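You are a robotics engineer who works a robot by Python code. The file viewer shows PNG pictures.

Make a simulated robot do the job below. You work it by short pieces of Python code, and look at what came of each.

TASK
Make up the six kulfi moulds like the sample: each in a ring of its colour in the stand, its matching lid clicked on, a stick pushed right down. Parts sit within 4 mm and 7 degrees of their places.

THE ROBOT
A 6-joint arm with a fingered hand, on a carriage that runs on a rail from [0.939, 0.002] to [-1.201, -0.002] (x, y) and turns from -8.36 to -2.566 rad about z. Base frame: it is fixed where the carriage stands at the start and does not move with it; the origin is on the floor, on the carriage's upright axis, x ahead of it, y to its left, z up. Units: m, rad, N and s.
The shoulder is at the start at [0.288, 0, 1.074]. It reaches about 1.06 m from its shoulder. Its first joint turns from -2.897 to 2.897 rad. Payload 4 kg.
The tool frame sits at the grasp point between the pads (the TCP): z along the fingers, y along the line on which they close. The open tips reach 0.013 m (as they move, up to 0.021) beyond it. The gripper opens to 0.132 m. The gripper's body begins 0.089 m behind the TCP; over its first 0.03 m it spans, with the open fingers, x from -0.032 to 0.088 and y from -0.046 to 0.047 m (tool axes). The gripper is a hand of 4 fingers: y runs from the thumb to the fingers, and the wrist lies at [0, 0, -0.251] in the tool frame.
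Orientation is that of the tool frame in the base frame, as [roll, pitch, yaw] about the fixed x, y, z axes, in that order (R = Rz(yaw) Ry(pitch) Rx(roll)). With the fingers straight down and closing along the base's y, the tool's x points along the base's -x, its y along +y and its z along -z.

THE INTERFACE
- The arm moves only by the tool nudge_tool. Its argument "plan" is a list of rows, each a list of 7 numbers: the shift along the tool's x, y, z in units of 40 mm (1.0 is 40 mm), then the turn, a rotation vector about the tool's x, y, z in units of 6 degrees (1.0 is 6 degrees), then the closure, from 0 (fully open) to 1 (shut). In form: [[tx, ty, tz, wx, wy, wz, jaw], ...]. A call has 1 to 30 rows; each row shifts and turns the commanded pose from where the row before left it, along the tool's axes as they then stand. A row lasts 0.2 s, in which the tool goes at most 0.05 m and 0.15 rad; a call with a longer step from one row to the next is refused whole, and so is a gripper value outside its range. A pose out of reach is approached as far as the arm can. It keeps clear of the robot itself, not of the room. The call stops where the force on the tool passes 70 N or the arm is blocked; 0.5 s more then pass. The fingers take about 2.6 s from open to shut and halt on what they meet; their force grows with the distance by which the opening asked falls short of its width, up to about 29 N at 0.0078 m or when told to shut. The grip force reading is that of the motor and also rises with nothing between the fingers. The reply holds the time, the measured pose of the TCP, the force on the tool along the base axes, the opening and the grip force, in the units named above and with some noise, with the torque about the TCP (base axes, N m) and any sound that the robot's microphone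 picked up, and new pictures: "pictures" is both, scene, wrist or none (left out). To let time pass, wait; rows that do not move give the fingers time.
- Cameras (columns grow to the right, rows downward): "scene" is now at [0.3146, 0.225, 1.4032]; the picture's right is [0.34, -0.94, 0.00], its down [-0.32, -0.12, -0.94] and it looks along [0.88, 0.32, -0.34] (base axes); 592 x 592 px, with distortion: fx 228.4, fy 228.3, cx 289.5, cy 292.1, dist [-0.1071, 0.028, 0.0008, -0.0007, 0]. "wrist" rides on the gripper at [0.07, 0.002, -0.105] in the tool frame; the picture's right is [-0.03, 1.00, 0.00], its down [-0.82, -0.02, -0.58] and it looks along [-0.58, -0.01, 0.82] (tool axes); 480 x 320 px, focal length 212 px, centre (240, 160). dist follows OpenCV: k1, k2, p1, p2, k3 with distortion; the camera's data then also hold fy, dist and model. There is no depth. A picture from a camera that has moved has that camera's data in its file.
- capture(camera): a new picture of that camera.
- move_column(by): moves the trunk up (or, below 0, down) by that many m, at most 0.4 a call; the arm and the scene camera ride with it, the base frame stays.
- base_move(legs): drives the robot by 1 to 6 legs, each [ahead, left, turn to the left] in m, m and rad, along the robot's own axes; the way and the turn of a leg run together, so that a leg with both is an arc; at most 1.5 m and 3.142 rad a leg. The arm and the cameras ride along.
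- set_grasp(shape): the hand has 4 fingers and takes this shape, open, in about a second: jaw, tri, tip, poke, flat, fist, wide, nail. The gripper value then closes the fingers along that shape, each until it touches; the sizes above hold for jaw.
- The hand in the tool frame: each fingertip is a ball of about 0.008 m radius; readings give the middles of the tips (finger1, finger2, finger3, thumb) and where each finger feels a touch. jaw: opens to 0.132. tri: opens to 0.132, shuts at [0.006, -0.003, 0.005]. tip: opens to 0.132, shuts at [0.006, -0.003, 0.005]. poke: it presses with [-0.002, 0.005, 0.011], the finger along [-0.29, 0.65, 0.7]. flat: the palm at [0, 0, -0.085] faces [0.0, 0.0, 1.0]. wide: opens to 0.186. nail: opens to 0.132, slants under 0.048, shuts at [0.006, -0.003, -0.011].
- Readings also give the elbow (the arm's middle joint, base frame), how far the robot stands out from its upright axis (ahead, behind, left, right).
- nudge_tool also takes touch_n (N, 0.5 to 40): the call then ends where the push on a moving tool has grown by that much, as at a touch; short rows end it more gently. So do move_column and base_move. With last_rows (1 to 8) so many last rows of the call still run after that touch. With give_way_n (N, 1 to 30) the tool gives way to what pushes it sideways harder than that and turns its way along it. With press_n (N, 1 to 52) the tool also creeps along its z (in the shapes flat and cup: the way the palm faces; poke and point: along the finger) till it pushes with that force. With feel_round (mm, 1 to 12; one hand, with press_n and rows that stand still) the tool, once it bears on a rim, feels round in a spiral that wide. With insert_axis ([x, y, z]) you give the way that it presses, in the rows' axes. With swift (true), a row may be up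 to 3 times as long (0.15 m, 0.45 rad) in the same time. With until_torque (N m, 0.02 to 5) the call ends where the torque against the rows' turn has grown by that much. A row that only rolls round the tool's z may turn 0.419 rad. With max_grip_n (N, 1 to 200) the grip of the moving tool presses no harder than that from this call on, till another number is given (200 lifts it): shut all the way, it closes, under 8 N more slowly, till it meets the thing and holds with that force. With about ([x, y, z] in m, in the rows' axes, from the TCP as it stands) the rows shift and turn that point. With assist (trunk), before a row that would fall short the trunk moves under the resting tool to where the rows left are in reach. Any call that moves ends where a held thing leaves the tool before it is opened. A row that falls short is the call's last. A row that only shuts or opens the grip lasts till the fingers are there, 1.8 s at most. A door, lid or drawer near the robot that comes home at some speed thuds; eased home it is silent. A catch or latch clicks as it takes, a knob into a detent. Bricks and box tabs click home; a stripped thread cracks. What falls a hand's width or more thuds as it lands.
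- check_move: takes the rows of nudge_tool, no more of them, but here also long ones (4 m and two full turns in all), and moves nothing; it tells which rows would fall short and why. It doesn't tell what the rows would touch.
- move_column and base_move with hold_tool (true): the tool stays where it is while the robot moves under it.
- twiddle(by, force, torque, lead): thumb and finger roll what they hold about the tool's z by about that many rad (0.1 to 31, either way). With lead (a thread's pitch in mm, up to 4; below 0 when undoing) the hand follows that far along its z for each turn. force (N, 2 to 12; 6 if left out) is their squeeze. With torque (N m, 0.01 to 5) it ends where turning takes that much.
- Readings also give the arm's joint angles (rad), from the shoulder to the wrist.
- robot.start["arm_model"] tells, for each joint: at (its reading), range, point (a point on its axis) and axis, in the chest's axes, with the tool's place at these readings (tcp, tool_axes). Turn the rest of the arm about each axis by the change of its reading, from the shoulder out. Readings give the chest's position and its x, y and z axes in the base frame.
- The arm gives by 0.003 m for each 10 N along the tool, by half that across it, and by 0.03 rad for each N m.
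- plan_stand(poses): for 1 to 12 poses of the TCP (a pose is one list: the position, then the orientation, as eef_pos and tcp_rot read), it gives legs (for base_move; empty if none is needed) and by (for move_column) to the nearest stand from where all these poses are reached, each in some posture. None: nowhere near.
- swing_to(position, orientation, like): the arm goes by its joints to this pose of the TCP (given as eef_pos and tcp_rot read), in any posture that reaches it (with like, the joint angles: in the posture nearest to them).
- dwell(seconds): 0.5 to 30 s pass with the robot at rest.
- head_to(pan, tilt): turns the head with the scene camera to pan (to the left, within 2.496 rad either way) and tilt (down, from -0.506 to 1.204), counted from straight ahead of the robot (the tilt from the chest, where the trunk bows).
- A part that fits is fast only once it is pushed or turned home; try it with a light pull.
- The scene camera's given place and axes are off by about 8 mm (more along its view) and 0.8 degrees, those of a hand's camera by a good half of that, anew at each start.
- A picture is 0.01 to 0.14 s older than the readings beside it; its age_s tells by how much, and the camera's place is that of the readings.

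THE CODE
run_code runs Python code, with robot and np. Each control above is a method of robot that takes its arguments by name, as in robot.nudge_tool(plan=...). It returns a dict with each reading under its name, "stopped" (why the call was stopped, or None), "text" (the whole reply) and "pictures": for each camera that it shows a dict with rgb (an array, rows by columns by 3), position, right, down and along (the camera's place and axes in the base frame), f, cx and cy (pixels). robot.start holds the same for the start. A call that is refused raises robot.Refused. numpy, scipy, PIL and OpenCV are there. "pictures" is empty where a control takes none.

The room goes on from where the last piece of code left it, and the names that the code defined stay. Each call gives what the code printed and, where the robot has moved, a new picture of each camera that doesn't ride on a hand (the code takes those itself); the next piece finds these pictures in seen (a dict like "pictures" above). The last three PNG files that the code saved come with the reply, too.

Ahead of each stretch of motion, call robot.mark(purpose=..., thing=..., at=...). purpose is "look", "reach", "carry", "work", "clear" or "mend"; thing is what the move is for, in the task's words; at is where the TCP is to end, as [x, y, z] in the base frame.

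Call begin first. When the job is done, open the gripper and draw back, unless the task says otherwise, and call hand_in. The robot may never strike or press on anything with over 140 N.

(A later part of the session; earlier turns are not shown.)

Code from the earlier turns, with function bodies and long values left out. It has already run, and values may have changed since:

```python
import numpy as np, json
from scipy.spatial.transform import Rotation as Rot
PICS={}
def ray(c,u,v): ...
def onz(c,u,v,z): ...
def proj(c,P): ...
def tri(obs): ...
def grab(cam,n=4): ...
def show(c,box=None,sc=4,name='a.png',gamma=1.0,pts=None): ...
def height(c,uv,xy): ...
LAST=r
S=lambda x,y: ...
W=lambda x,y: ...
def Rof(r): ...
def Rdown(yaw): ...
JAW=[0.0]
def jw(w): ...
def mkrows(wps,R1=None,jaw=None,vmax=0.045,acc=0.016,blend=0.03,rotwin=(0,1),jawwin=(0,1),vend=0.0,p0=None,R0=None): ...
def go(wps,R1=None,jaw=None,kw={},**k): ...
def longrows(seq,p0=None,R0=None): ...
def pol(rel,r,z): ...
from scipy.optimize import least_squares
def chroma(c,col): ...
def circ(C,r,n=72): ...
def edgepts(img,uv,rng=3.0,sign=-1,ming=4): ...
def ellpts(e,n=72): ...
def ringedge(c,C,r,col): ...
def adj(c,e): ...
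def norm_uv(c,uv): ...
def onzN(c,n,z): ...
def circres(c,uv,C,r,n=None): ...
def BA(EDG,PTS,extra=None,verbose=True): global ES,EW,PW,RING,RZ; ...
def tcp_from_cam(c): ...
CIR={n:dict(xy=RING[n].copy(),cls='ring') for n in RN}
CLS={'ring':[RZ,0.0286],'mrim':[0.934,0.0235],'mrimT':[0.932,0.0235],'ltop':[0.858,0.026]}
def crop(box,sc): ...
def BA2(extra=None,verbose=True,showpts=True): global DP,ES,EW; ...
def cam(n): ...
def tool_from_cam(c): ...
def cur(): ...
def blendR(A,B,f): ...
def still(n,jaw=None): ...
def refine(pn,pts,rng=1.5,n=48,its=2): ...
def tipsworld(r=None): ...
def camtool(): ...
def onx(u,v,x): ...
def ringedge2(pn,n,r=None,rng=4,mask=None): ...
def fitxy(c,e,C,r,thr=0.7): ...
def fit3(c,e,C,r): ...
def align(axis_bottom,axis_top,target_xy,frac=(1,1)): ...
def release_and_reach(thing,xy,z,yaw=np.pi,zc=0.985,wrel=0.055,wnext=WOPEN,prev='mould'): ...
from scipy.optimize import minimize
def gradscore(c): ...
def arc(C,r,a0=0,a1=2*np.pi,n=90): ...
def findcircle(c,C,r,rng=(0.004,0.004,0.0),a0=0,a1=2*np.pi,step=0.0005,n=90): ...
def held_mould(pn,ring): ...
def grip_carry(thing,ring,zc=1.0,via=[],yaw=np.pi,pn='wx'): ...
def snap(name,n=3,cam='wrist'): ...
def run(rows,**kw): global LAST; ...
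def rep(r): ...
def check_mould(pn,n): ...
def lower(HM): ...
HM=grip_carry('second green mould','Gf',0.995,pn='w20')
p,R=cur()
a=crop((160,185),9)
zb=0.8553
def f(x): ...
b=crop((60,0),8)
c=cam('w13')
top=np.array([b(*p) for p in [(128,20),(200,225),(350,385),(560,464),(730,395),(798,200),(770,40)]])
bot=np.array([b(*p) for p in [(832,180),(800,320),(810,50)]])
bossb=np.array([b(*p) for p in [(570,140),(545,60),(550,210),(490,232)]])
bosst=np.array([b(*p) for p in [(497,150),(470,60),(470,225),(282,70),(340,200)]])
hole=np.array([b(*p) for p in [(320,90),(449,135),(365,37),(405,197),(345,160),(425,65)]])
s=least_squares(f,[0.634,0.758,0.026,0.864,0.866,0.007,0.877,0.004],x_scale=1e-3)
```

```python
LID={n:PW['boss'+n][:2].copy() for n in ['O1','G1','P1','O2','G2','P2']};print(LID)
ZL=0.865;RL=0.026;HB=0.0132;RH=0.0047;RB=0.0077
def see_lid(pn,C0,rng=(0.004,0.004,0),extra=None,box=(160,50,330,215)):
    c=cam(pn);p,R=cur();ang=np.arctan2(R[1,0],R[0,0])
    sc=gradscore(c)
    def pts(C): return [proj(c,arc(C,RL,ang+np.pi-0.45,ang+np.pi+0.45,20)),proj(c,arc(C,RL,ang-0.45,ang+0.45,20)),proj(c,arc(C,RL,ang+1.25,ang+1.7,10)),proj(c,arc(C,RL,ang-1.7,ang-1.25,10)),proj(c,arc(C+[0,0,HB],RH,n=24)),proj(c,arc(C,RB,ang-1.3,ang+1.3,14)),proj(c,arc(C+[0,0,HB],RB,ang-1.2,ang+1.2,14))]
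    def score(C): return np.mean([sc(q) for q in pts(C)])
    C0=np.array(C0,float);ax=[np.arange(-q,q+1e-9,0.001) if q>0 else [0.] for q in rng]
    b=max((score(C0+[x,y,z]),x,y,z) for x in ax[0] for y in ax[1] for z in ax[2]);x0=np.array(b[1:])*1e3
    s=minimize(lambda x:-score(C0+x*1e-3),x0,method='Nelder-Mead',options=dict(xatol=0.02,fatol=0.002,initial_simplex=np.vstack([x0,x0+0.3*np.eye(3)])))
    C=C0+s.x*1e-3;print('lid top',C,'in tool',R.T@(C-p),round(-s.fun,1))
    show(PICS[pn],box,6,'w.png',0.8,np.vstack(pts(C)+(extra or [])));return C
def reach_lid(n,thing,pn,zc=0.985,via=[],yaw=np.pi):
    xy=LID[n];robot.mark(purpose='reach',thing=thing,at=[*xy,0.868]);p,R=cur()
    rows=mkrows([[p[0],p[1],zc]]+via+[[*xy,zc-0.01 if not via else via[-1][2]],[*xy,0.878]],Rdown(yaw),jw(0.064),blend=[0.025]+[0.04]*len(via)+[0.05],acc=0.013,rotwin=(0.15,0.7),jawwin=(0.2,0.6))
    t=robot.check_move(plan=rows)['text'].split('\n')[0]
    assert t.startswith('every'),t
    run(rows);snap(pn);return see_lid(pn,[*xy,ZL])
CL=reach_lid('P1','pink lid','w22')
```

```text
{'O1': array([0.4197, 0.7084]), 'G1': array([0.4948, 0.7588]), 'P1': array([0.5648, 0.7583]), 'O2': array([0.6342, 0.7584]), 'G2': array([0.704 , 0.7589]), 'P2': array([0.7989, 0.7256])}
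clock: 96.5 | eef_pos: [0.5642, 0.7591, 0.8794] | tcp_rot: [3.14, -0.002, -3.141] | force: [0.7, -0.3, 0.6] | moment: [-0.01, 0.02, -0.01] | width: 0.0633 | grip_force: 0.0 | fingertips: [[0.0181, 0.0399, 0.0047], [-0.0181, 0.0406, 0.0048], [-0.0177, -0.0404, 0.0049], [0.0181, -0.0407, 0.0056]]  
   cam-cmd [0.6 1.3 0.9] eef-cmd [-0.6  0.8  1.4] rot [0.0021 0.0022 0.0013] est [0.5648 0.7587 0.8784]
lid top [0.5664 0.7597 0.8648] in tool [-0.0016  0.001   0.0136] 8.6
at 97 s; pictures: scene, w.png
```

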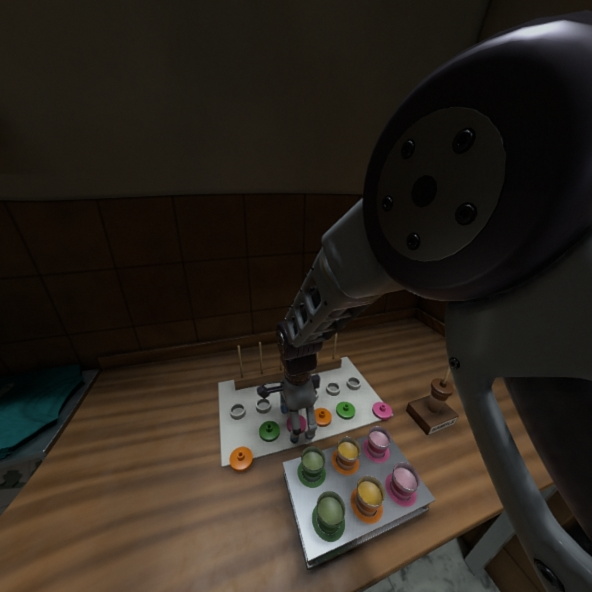

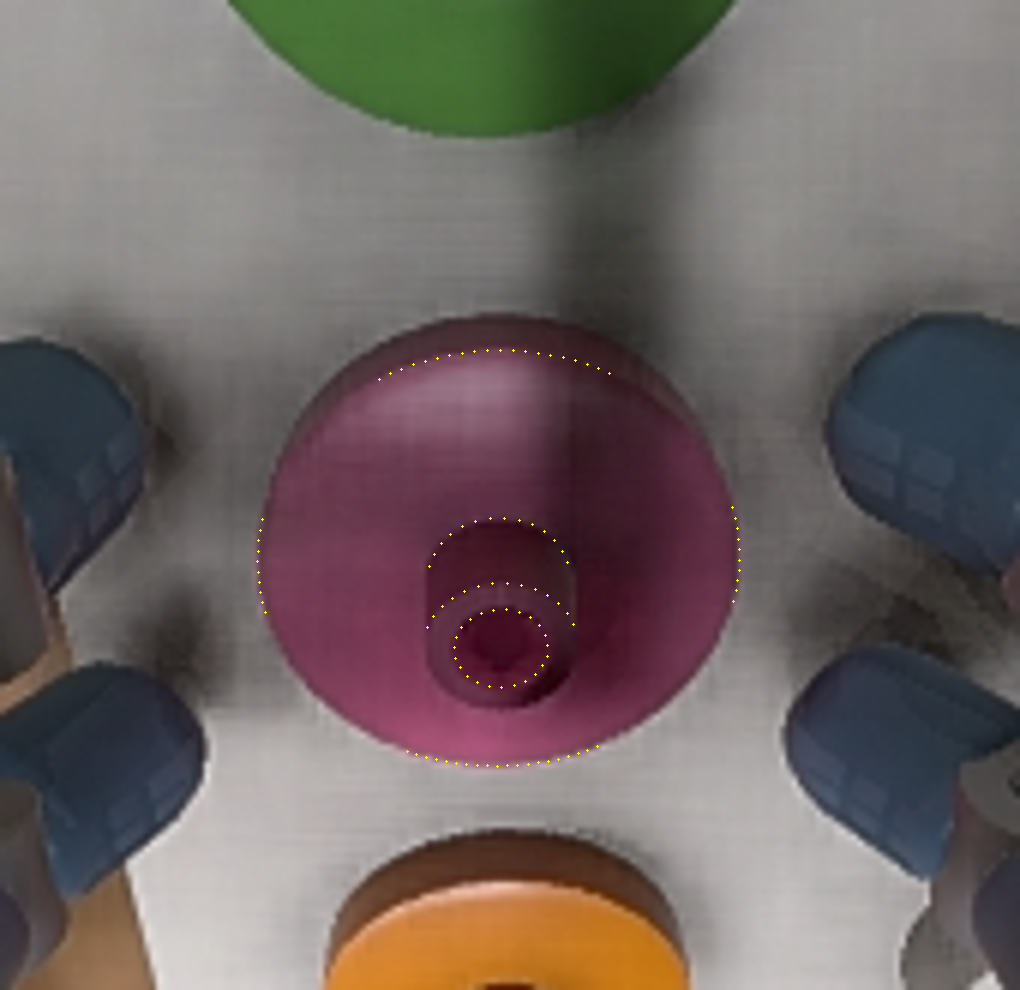

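```python
rows=mkrows([[CL[0],CL[1],0.874],[CL[0],CL[1],0.861]],Rdown(np.pi),jw(0.056),vmax=0.0025,acc=0.005,blend=0.001,rotwin=(0,0.3),jawwin=(0,0.3))
r=run(rows,touch_n=2)
snap('w23');CL=see_lid('w23',CL,(0.002,0.002,0.002))
```

```text
clock: 98.1 | eef_pos: [0.5659, 0.7594, 0.8725] | tcp_rot: [-3.141, -0.001, -3.141] | force: [0.3, 0.1, 0.4] | moment: [-0.06, -0.02, -0.05] | width: 0.0556 | grip_force: 0.0 | fingertips: [[0.0182, 0.0363, 0.005], [-0.0184, 0.0356, 0.0039], [-0.0184, -0.0363, 0.0054], [0.0191, -0.0364, 0.0044]] | touch: [-, -, [-0.0195, -0.0359, 0.0141], -] | STOPPED: stopped in row 5: the force on the tool changed by as much as was asked
   cam-cmd [ 0.1  0.2 -0.6] eef-cmd [-0.5 -0.3  0.6] rot [0.0003 0.0006 0.001 ] est [0.5663 0.7597 0.8719]
lid top [0.5661 0.7599 0.8663] in tool [0.0002 0.0002 0.0055] 8.4
at 98 s; pictures: scene, w.png
```

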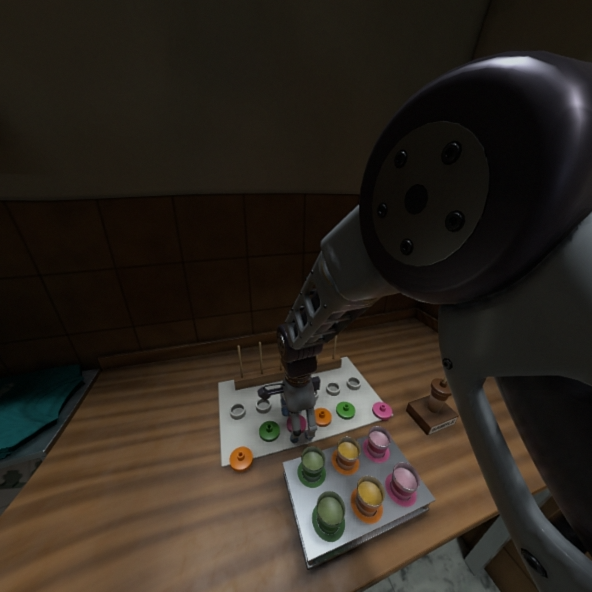

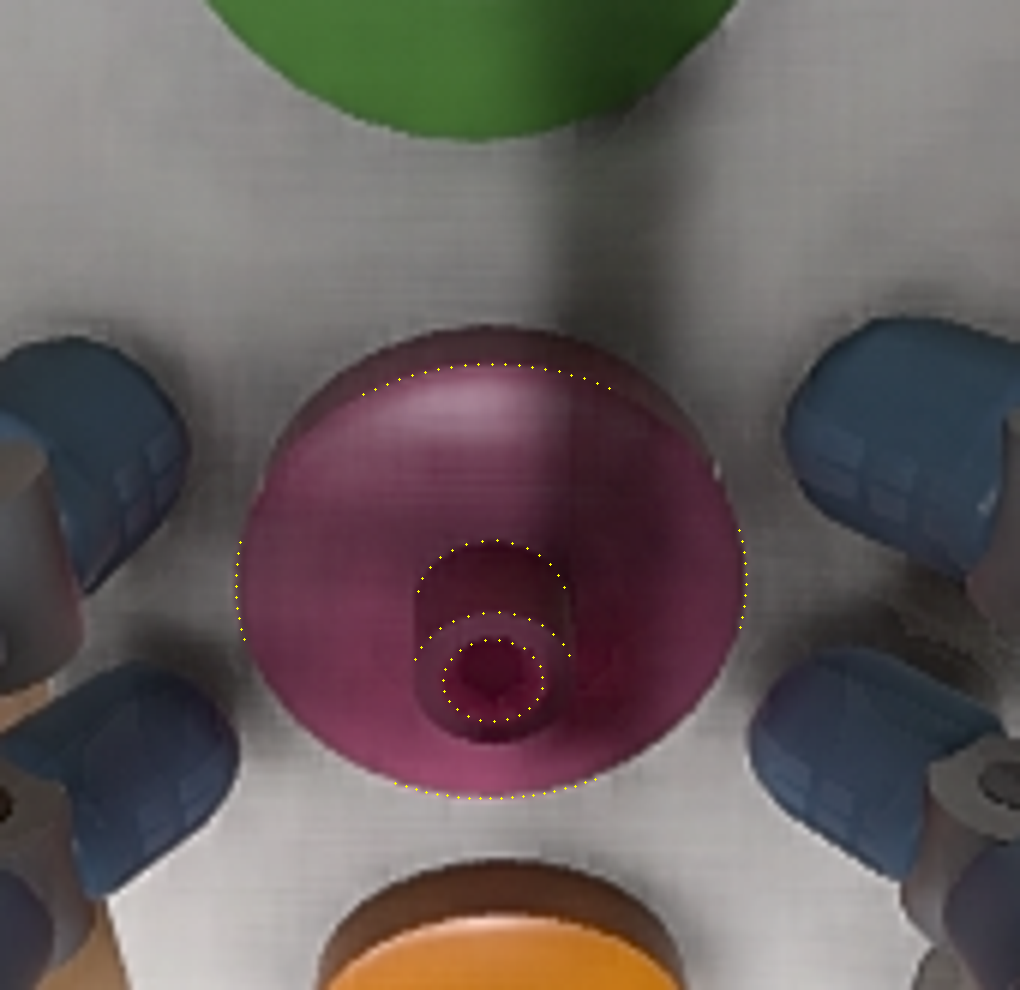

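```python
rows=[[0,0,0.0008/0.04,0,0,0,JAW[0]],[0,0,0,0,0,0,1.0]]
r=run(rows,max_grip_n=10)
snap('w24');CL=see_lid('w24',CL,(0.003,0.003,0.002))
```

```text
clock: 99.6 | eef_pos: [0.5659, 0.7593, 0.8726] | tcp_rot: [-3.141, -0.002, -3.141] | force: [-0.1, -0.7, 3.5] | moment: [-0.08, -0.06, -0.01] | width: 0.0375 | grip_force: 9.8 | fingertips: [[0.018, 0.028, 0.005], [-0.0175, 0.0292, 0.0047], [-0.0184, -0.0265, 0.0053], [0.0191, -0.0264, 0.006]] | touch: [[0.0135, 0.0229, 0.0056], [-0.0135, 0.0235, 0.0046], [-0.0167, -0.0252, 0.0128], [0.0139, -0.0214, 0.0055]]  
   cam-cmd [ 0.2 -0.   0.3] eef-cmd [-0.4 -0.4  1.5] rot [0.0001 0.0013 0.0005] est [0.5663 0.7596 0.8714]
lid top [0.5672 0.7608 0.8653] in tool [-0.0009  0.0011  0.0061] 8.2
at 100 s; pictures: scene, w.png
```

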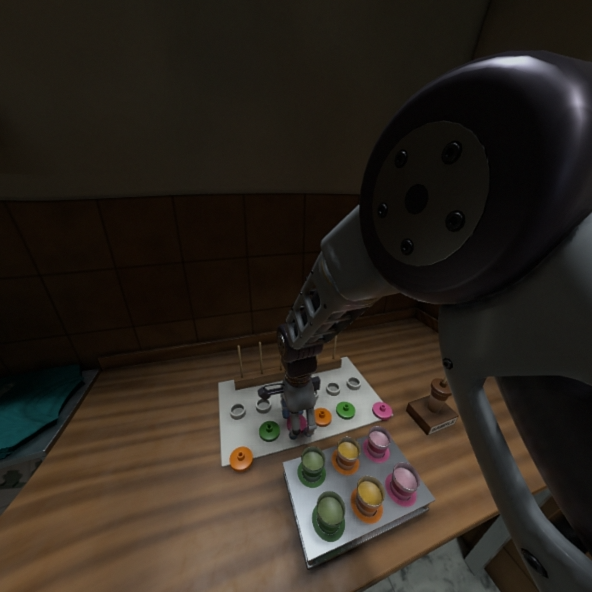

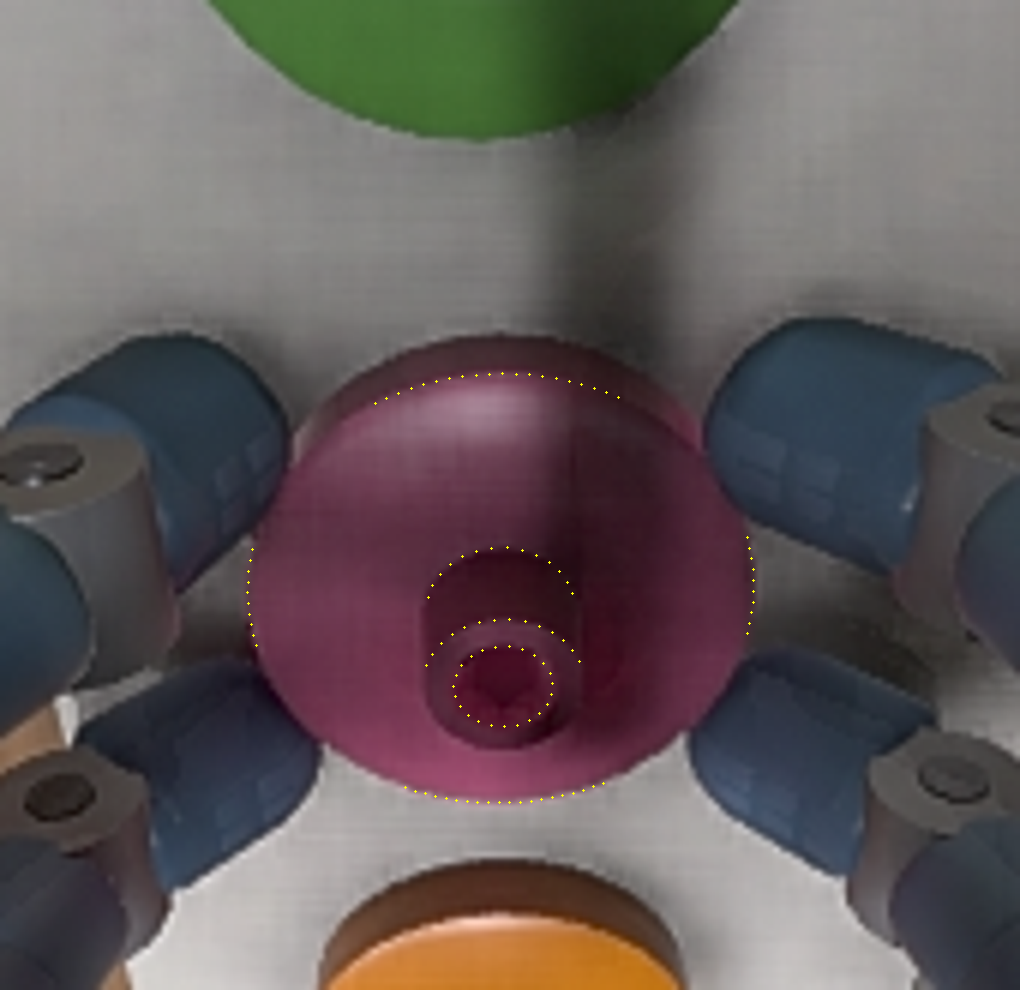

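```python
ZR=0.944
def carry_lid(ring,thing,pn,via=[],zc=0.995):
    xy=CIR[ring]['xy']+[0,0.0];robot.mark(purpose='carry',thing=thing,at=[*xy,0.953]);p,R=cur()
    rows=mkrows([[p[0],p[1],zc]]+via+[[*xy,zc]],Rdown(np.pi),blend=0.06,acc=0.013,rotwin=(0.3,0.9))
    t=robot.check_move(plan=rows)['text'].split('\n')[0]
    assert t.startswith('every'),t
    run(rows);return look_lid(ring,pn)
def look_lid(ring,pn):
    snap(pn);c=cam(pn);p,R=cur();ang=np.arctan2(R[1,0],R[0,0])
    Cm,s_=findcircle(c,[*CIR[ring]['xy'],ZR],0.0227,(0.003,0.003,0),ang-1.0,ang+1.0,n=40)
    print('mould rim',Cm,'vs ring',np.round((Cm[:2]-CIR[ring]['xy'])*1e3,1),round(s_,1))
    C=see_lid(pn,p+R@[-0.0005,0.0008,0.006],(0.003,0.003,0.002),[proj(c,arc(Cm,0.0227,ang-1.0,ang+1.0,20))])
    return C,Cm
CL,CM=carry_lid('Pn','pink lid','w25')
```

```text
clock: 102.8 | eef_pos: [0.7019, 0.544, 0.9945] | tcp_rot: [3.14, 0.002, 3.141] | force: [0.8, 0.0, 0.3] | moment: [-0.02, 0.01, -0.01] | width: 0.0354 | grip_force: 10.0 | fingertips: [[0.0177, 0.0247, 0.0054], [-0.0178, 0.0259, 0.0048], [-0.0179, -0.0251, 0.0045], [0.0198, -0.024, 0.0048]] | touch: [[0.0148, 0.0218, 0.0048], [-0.0148, 0.022, 0.0041], [-0.0152, -0.0208, 0.004], [0.0145, -0.0199, 0.0053]]  
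   cam-cmd [ 0.3 -0.  -0.4] eef-cmd [-1.2 -0.3 -0.5] rot [ 0.0029 -0.0021 -0.0017] est [0.703  0.5442 0.9949]
mould rim [0.7021 0.5453 0.944 ] vs ring [-1.  1.] 9.5
lid top [0.7037 0.5447 0.9895] in tool [-0.0007  0.0004  0.0054] 9.9
at 103 s; pictures: scene, w.png
```

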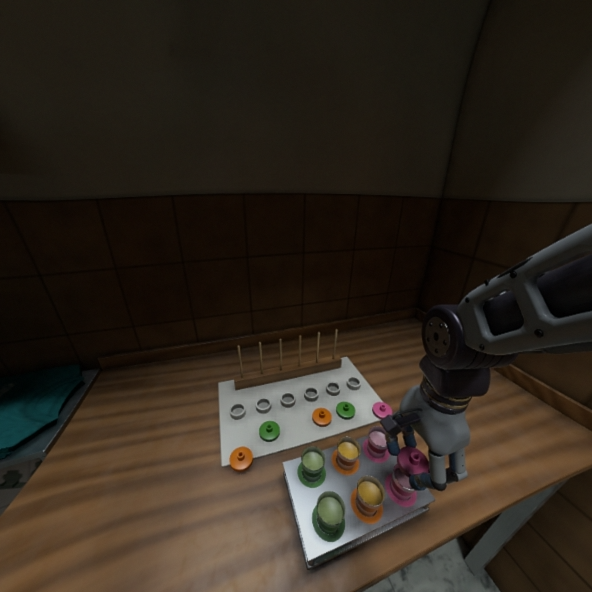

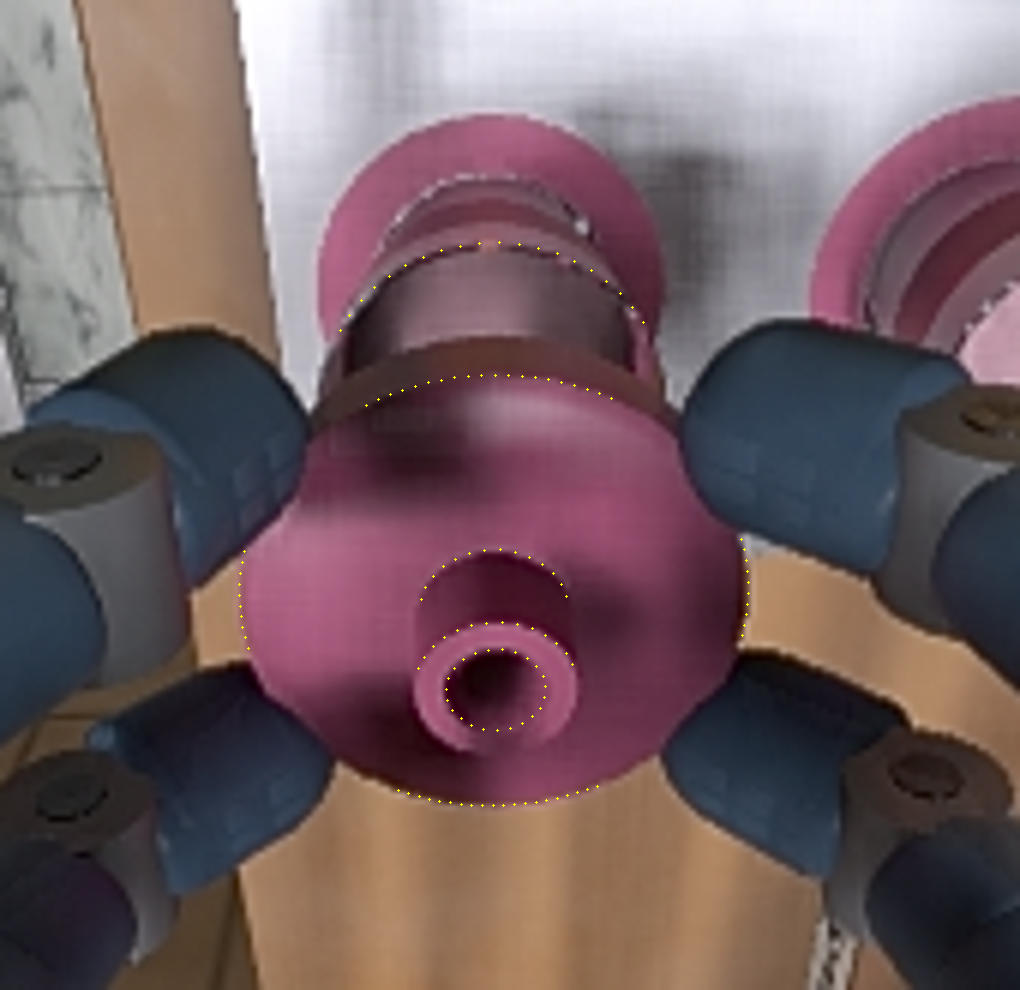

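```python
def set_lid(CL,CM,tn=4):
    p,R=cur();xy=p[:2]+CM[:2]-CL[:2]+[0.0003,0]
    rows=mkrows([[*xy,0.972],[*xy,0.964]],Rdown(np.pi),vmax=0.006,acc=0.006,blend=0.003,rotwin=(0,0.5))
    rows+=[[0,0,0.0025/0.04,0,0,0,JAW[0]]]*7
    r=run(rows,touch_n=tn);print('lid top z',CL[2]-p[2]+cur()[0][2]);return r
r=set_lid(CL,CM)
snap('w26');p,R=cur();C=see_lid('w26',p+R@[-0.0005,0.0008,0.005],(0.003,0.003,0.002))
```

```text
clock: 105.7 | eef_pos: [0.7009, 0.5444, 0.9573] | tcp_rot: [3.141, 0.004, 3.141] | force: [0.4, -0.2, 3.2] | moment: [-0.04, -0.08, -0.04] | width: 0.0353 | grip_force: 10.1 | fingertips: [[0.0177, 0.0247, 0.0054], [-0.0181, 0.0252, 0.0034], [-0.0179, -0.0251, 0.0045], [0.0198, -0.024, 0.0048]] | touch: [[0.0157, 0.022, 0.0054], [-0.0145, 0.0216, 0.0045], [-0.015, -0.0215, 0.0054], [0.0158, -0.02, 0.0051]] | STOPPED: stopped in row 12: the force on the tool changed by as much as was asked
   cam-cmd [ 0.1 -1.1 -0.3] eef-cmd [-0.8 -0.4  0.3] rot [ 0.0021 -0.0033 -0.0017] est [0.7015 0.5446 0.957 ]
lid top z 0.9515902686902135
lid top [0.7016 0.5449 0.9529] in tool [-0.      0.0004  0.0041] 9.6
at 106 s; pictures: scene, w.png
```

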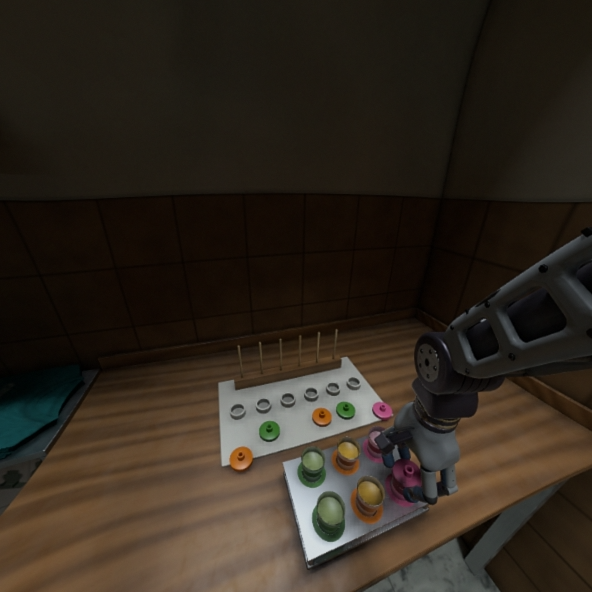

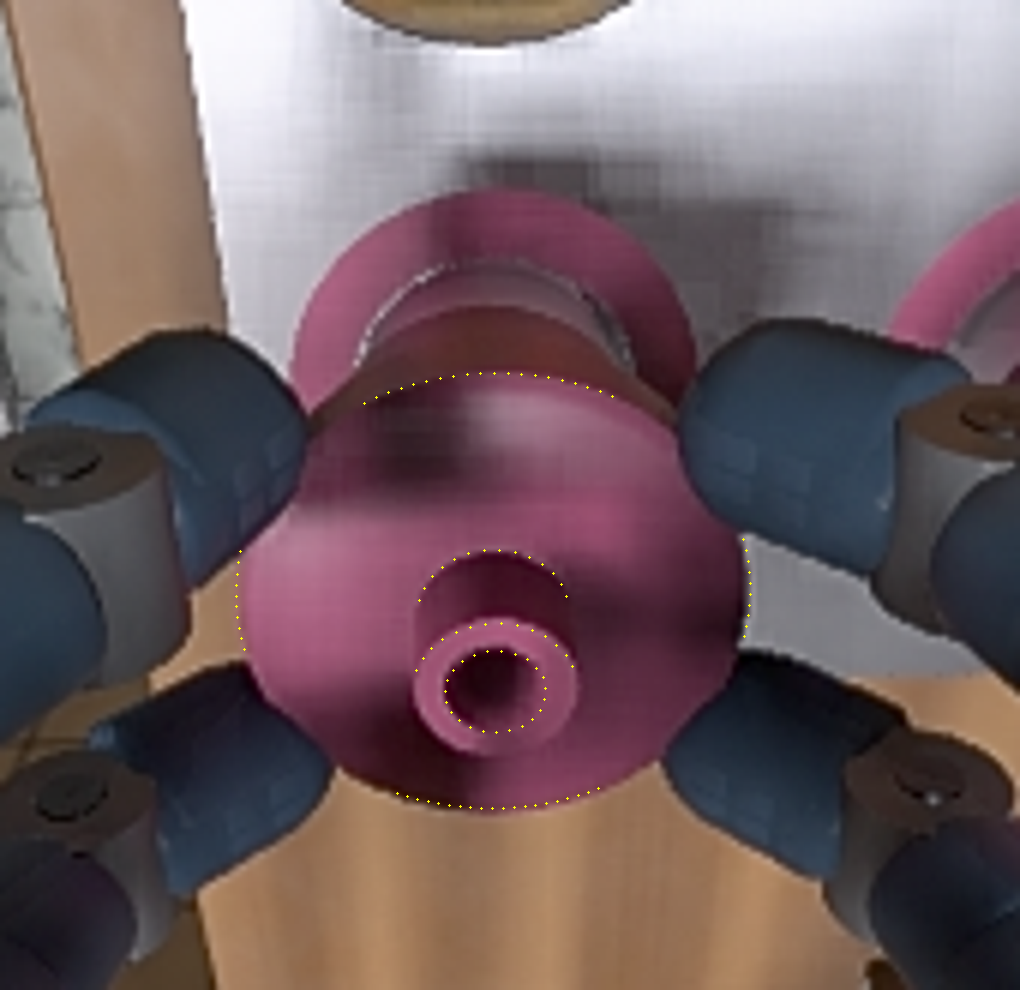

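```python
def lid_pose(pn,C0,show_=True):
    """centre of the lid's top and its normal, from the top edge, the boss and the hole"""
    c=cam(pn);p,R=PICS[pn]['tcp'];ang=np.arctan2(R[1,0],R[0,0]);sc=gradscore(c)
    parts=[(0,RL,np.pi-0.45,np.pi+0.45,20),(0,RL,-0.45,0.45,20),(0,RL,1.3,1.65,8),(0,RL,-1.65,-1.3,8),(HB,RH,0,6.28,24),(0,RB,-1.3,1.3,14),(HB,RB,0,6.28,24),(-0.0097,RL,-0.45,0.45,20)]
    def pts(x):
        Q=Rot.from_rotvec([x[3]*0.02,x[4]*0.02,0]).as_matrix();C=np.array(C0)+x[:3]*1e-3
        return [proj(c,C+arc([0,0,z],r,ang+a0,ang+a1,n)@Q.T) for z,r,a0,a1,n in parts]
    best=None
    for x0 in ([0,0,0,0,0],[0,0,0,0,2],[0,0,0,0,-2],[0.5,0,1,0,0],[-0.5,0,-1,0,0]):
        x0=np.array(x0,float)
        s=minimize(lambda x:-np.mean([sc(q,cap=8) for q in pts(x)]),x0,method='Nelder-Mead',options=dict(xatol=0.02,fatol=0.001,initial_simplex=np.vstack([x0,x0+0.4*np.eye(5)])))
        if best is None or s.fun<best.fun:best=s
    x=best.x;C=np.array(C0)+x[:3]*1e-3;print('lid',C,'tilt x,y deg',np.degrees(x[3:]*0.02),round(-best.fun,2))
    if show_:show(PICS[pn],(180,70,310,200),8,'w.png',0.7,np.vstack(pts(x)))
    return C,x[3:]*0.02
lid_pose('w25',CL);lid_pose('w26',C)
for pn in ['w25','w26']:
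    c=cam(pn);print(pn,'ring',findcircle(c,[*CIR['Pn']['xy'],CLS['ring'][0]],CLS['ring'][1],(0.003,0.003,0),np.pi-1.2,np.pi+1.2),'tcp',PICS[pn]['tcp'][0])
show(PICS['w26'],None,3,'a.png',0.8)
```

```text
lid [0.7031 0.5446 0.9904] tilt x,y deg [0.2616 1.0745] 7.04
lid [0.7022 0.5448 0.9519] tilt x,y deg [-0.1487 -1.9269] 6.43
w25 ring (array([0.7032, 0.5454, 0.8956]), np.float64(10.11251792796548)) tcp [0.703  0.5442 0.9949]
w26 ring (array([0.7028, 0.5459, 0.8956]), np.float64(8.92542438605215)) tcp [0.7015 0.5446 0.957 ]
at 106 s; pictures: w.png, a.png
```

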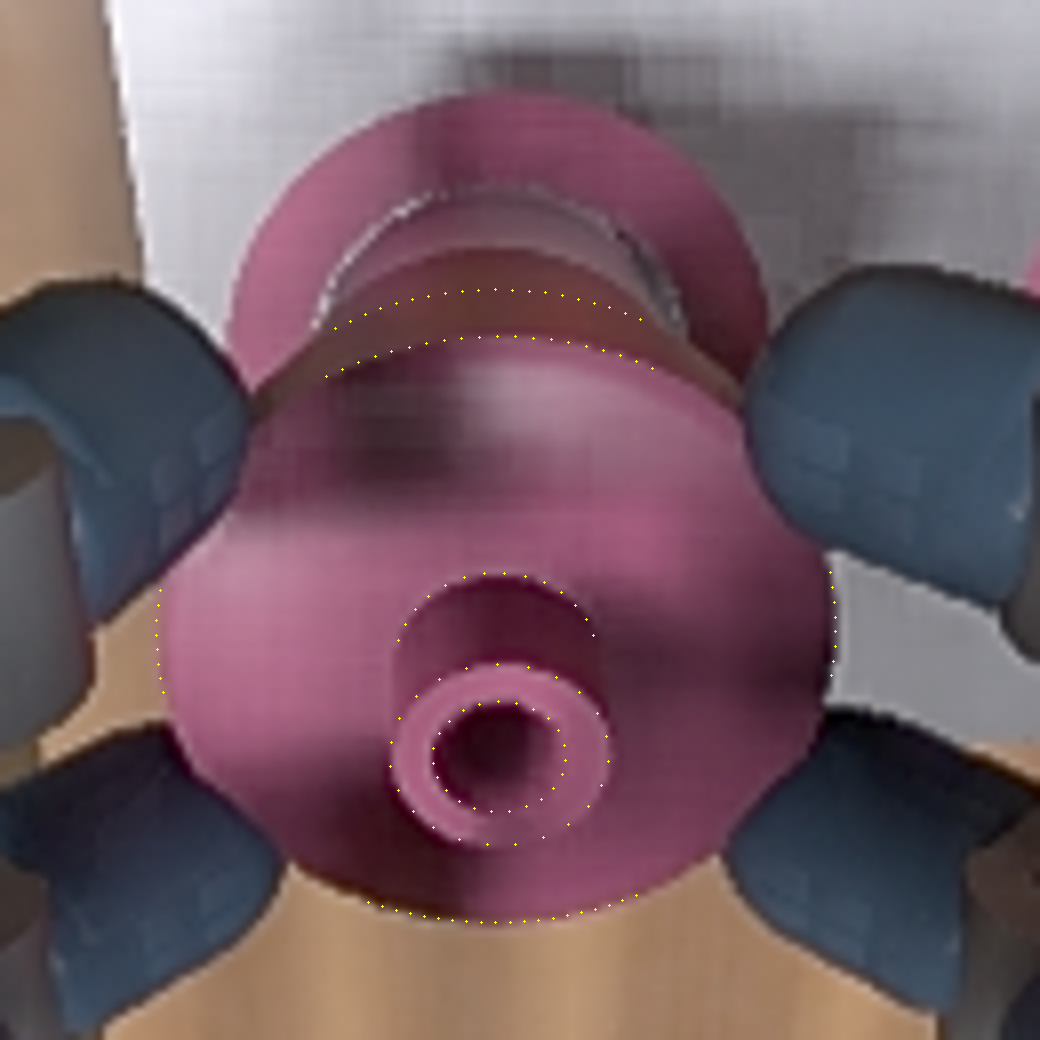

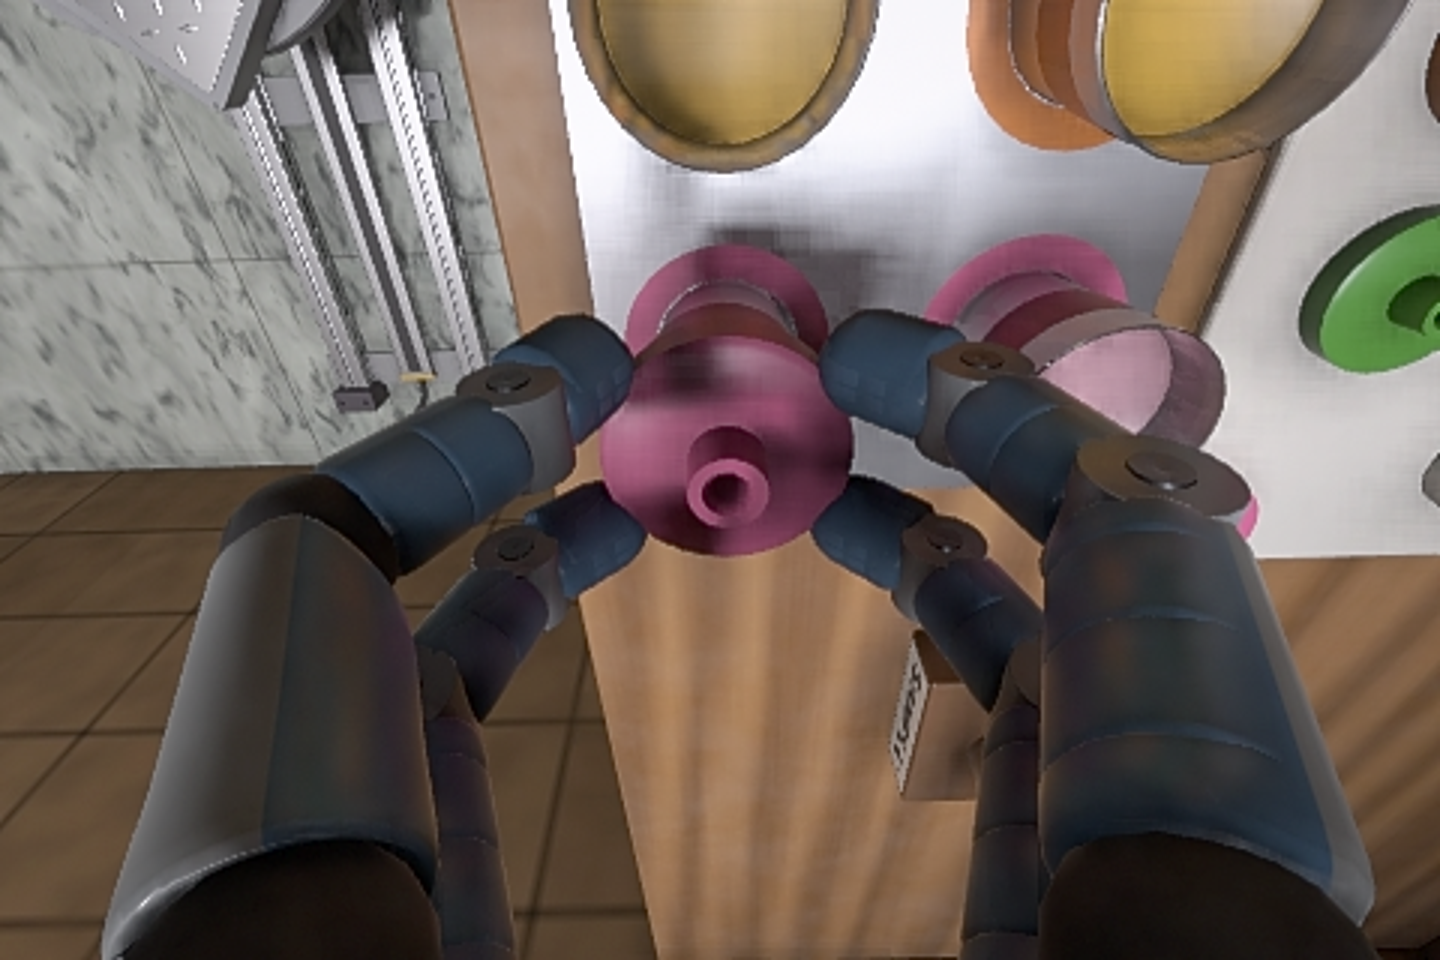

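```python
def rowsw(ds,jaw=None):
    p,R=cur();return [[*(float(v) for v in R.T@np.array(d)/0.04),0,0,0,JAW[0] if jaw is None else jaw] for d in ds]
robot.mark(purpose='work',thing='pink lid',at=[0.7026,0.5454,0.951])
r=run(rowsw([[0.0003,0.0002,0.001],[0.0008,0.0006,0]]+[[0,0,-0.0015]]*7),touch_n=4)
snap('w27');p,R=cur();C,T=lid_pose('w27',p+R@[-0.0005,0.0005,0.005])
print('ring',findcircle(cam('w27'),[*CIR['Pn']['xy'],CLS['ring'][0]],CLS['ring'][1],(0.003,0.003,0),np.pi-1.2,np.pi+1.2))
```

```text
clock: 108.0 | eef_pos: [0.702, 0.5452, 0.9513] | tcp_rot: [3.14, 0.0, 3.141] | force: [0.4, 0.2, 0.9] | moment: [-0.02, 0.02, 0.01] | width: 0.0364 | grip_force: 10.7 | fingertips: [[0.0177, 0.0247, 0.0054], [-0.0178, 0.0258, 0.0049], [-0.0179, -0.0251, 0.0045], [0.0179, -0.0253, 0.005]] | touch: [[0.0152, 0.0222, 0.0034], [-0.0152, 0.0225, 0.0047], [-0.0152, -0.0223, 0.0032], [0.0151, -0.0207, 0.0052]] | heard: snap | STOPPED: stopped in row 9: the force on the tool changed by as much as was asked
   cam-cmd [ 0.1 -0.5 -0.2] eef-cmd [-0.6 -0.2  0.2] rot [ 0.0015 -0.0003 -0.0005] est [0.7025 0.5453 0.9511]
lid [0.7032 0.5459 0.9466] tilt x,y deg [1.5262 1.1388] 6.53
ring (array([0.7036, 0.5457, 0.8956]), np.float64(8.996977801318344))
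at 108 s; pictures: scene, w.png
```

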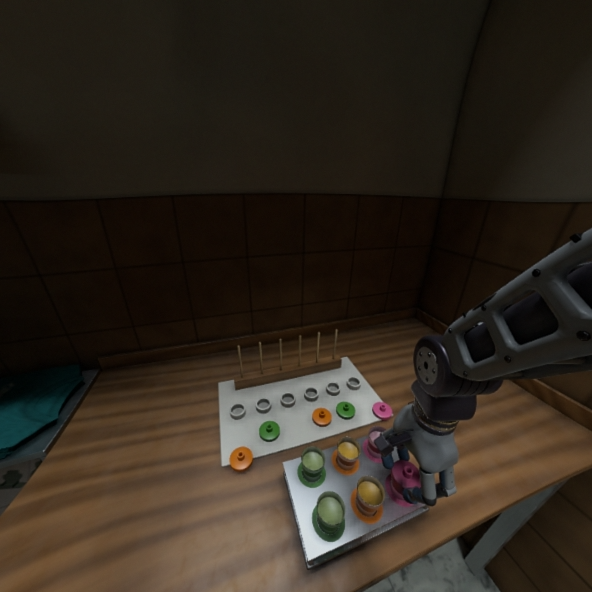

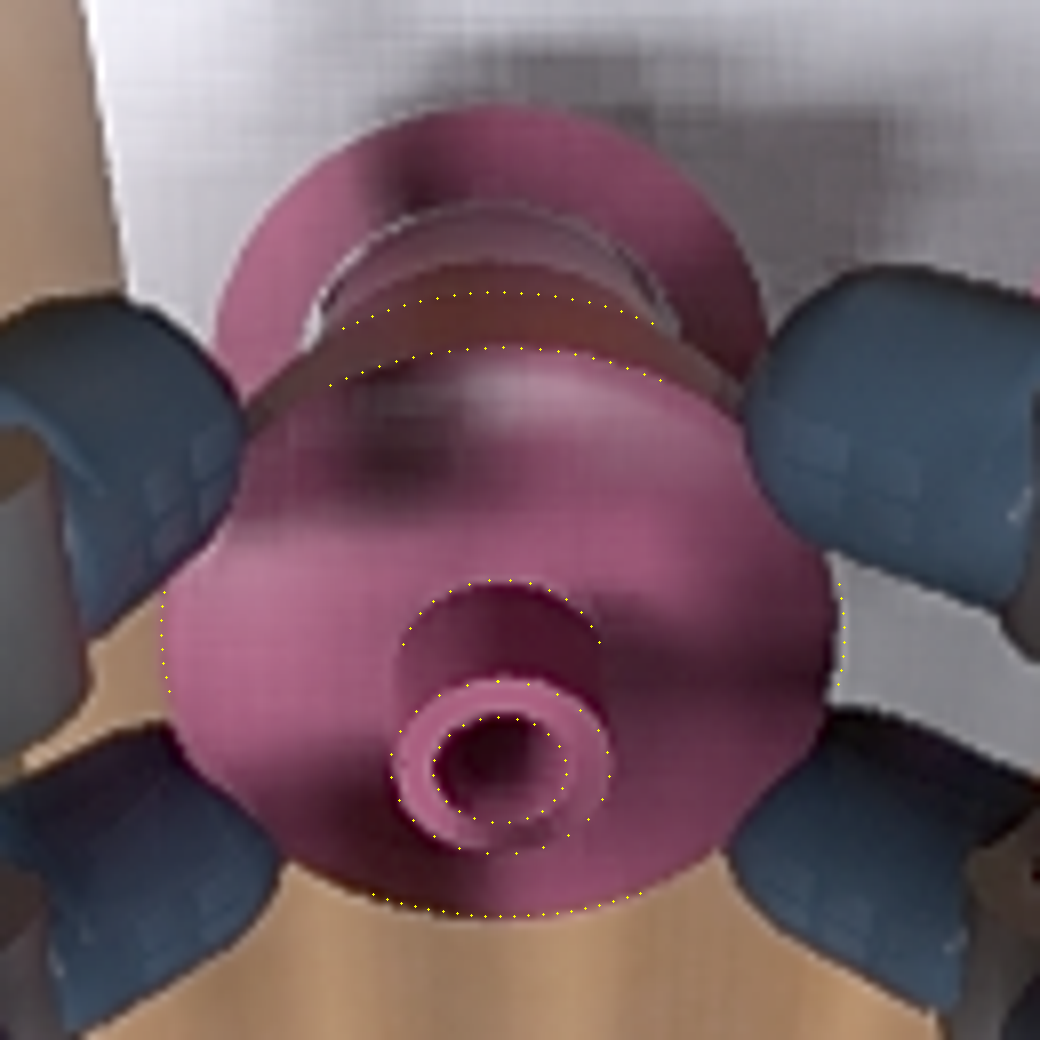

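```python
def pull_check(pn):
    r=run(rowsw([[0,0,0.002],[0,0,0.002]])+still(4))
    snap(pn);show(PICS[pn],(180,70,310,200),6,'b.png',0.7);return r
r=pull_check('w28');print(r.get('mean force'))
```

```text
clock: 109.7 | eef_pos: [0.7019, 0.545, 0.9549] | tcp_rot: [3.14, 0.0, 3.141] | force: [0.9, 0.6, -1.5] | mean force: [0.25, -0.05, -0.62] | moment: [0.02, -0.02, -0.02] | width: 0.0357 | grip_force: 9.6 | fingertips: [[0.0177, 0.0247, 0.0054], [-0.0178, 0.0258, 0.0049], [-0.0183, -0.0249, 0.0049], [0.0195, -0.025, 0.0052]] | touch: [[0.0152, 0.0212, 0.0045], [-0.0148, 0.0228, 0.0052], [-0.0142, -0.0217, 0.0057], [0.0146, -0.0204, 0.0044]]  
   cam-cmd [-0.6 -0.2 -0.8] eef-cmd [-0.6 -0.3 -0.2] rot [ 0.0002 -0.     -0.0008] est [0.7023 0.5452 0.9549]
[0.25, -0.05, -0.62]
at 110 s; pictures: scene, b.png
```

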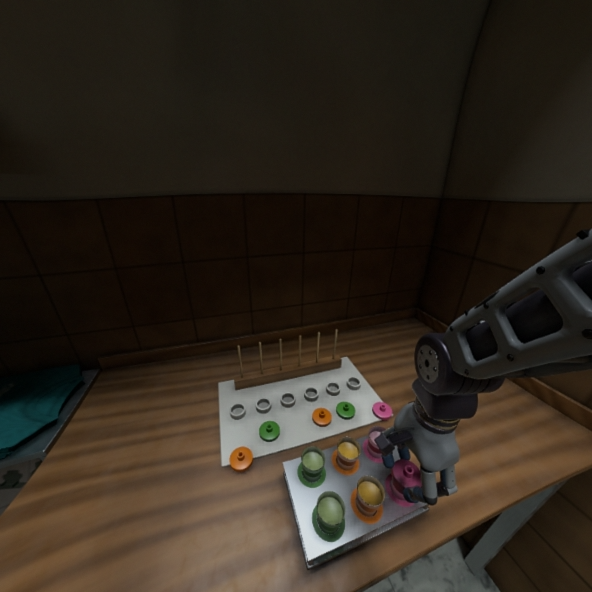

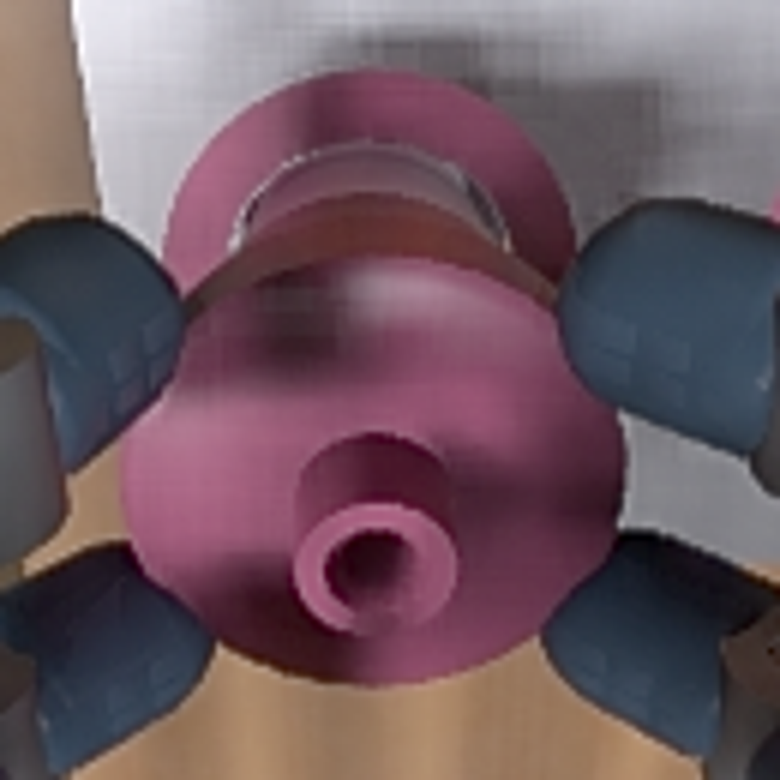

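```python
def finish_lid(thing):
    run(rowsw([[0,0,-0.002],[0,0,-0.0022]]))
    p,R=cur();robot.mark(purpose='clear',thing=thing,at=[p[0],p[1],0.988])
    run(still(1,jw(0.053)))
def grab_lid(CL,pn):
    rows=mkrows([[CL[0],CL[1],0.875],[CL[0],CL[1],0.864]],Rdown(np.pi),jw(0.056),vmax=0.0025,acc=0.005,blend=0.001,rotwin=(0,0.3),jawwin=(0,0.3))
    r=run(rows,touch_n=2);assert r['stopped']
    r=run([[0,0,0.0008/0.04,0,0,0,JAW[0]],[0,0,0,0,0,0,1.0]],max_grip_n=10)
    snap(pn);C=see_lid(pn,CL,(0.003,0.003,0.002));assert 0.032<LAST['width']<0.042;return C
finish_lid('pink lid')
CL=reach_lid('O2','orange lid','w29',zc=0.99)
```

```text
clock: 110.6 | eef_pos: [0.702, 0.5436, 0.9523] | tcp_rot: [3.14, 0.0, 3.141] | force: [0.3, 0.0, 0.7] | moment: [0.0, 0.0, 0.01] | width: 0.0357 | grip_force: 10.3 | fingertips: [[0.0177, 0.0247, 0.0054], [-0.0178, 0.0258, 0.0049], [-0.0183, -0.0249, 0.0049], [0.0195, -0.025, 0.0052]] | touch: [[0.0148, 0.0214, 0.0052], [-0.0148, 0.0222, 0.0056], [-0.0144, -0.0207, 0.0048], [0.0146, -0.021, 0.0043]]  
   cam-cmd [ 0.6 -0.3 -0.6] eef-cmd [-0.3 -1.6  1.6] rot [0.0003 0.     0.    ] est [0.7024 0.5448 0.9509]
clock: 112.2 | eef_pos: [0.7019, 0.5435, 0.9518] | tcp_rot: [3.14, 0.0, 3.141] | force: [0.6, -0.5, 0.2] | mean force: [0.07, -0.1, 0.64] | moment: [0.02, 0.0, -0.03] | width: 0.0543 | grip_force: 0.0 | fingertips: [[0.0176, 0.0349, 0.0057], [-0.0181, 0.0352, 0.0052], [-0.0176, -0.0357, 0.0049], [0.0178, -0.0348, 0.0049]]  
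   cam-cmd [ 0.5 -0.  -1.3] eef-cmd [-0.5 -1.3  0.9] rot [0. 0. 0.] est [0.7024 0.5448 0.9509]
clock: 114.7 | eef_pos: [0.6346, 0.7602, 0.8778] | tcp_rot: [3.141, 0.0, 3.141] | force: [-0.2, -0.5, 0.7] | moment: [0.02, -0.01, -0.04] | width: 0.0638 | grip_force: 0.0 | fingertips: [[0.0181, 0.0408, 0.0047], [-0.0185, 0.0403, 0.0047], [-0.018, -0.0404, 0.0051], [0.0187, -0.0395, 0.0046]]  
   cam-cmd [ 1.4  1.2 -1.2] eef-cmd [ 0.4  1.8 -0.2] rot [ 0.0004 -0.0003 -0.0016] est [0.6345 0.759  0.8778]
lid top [0.6353 0.7596 0.8666] in tool [-0.0008  0.0007  0.0111] 9.6
at 115 s; pictures: scene, w.png
```

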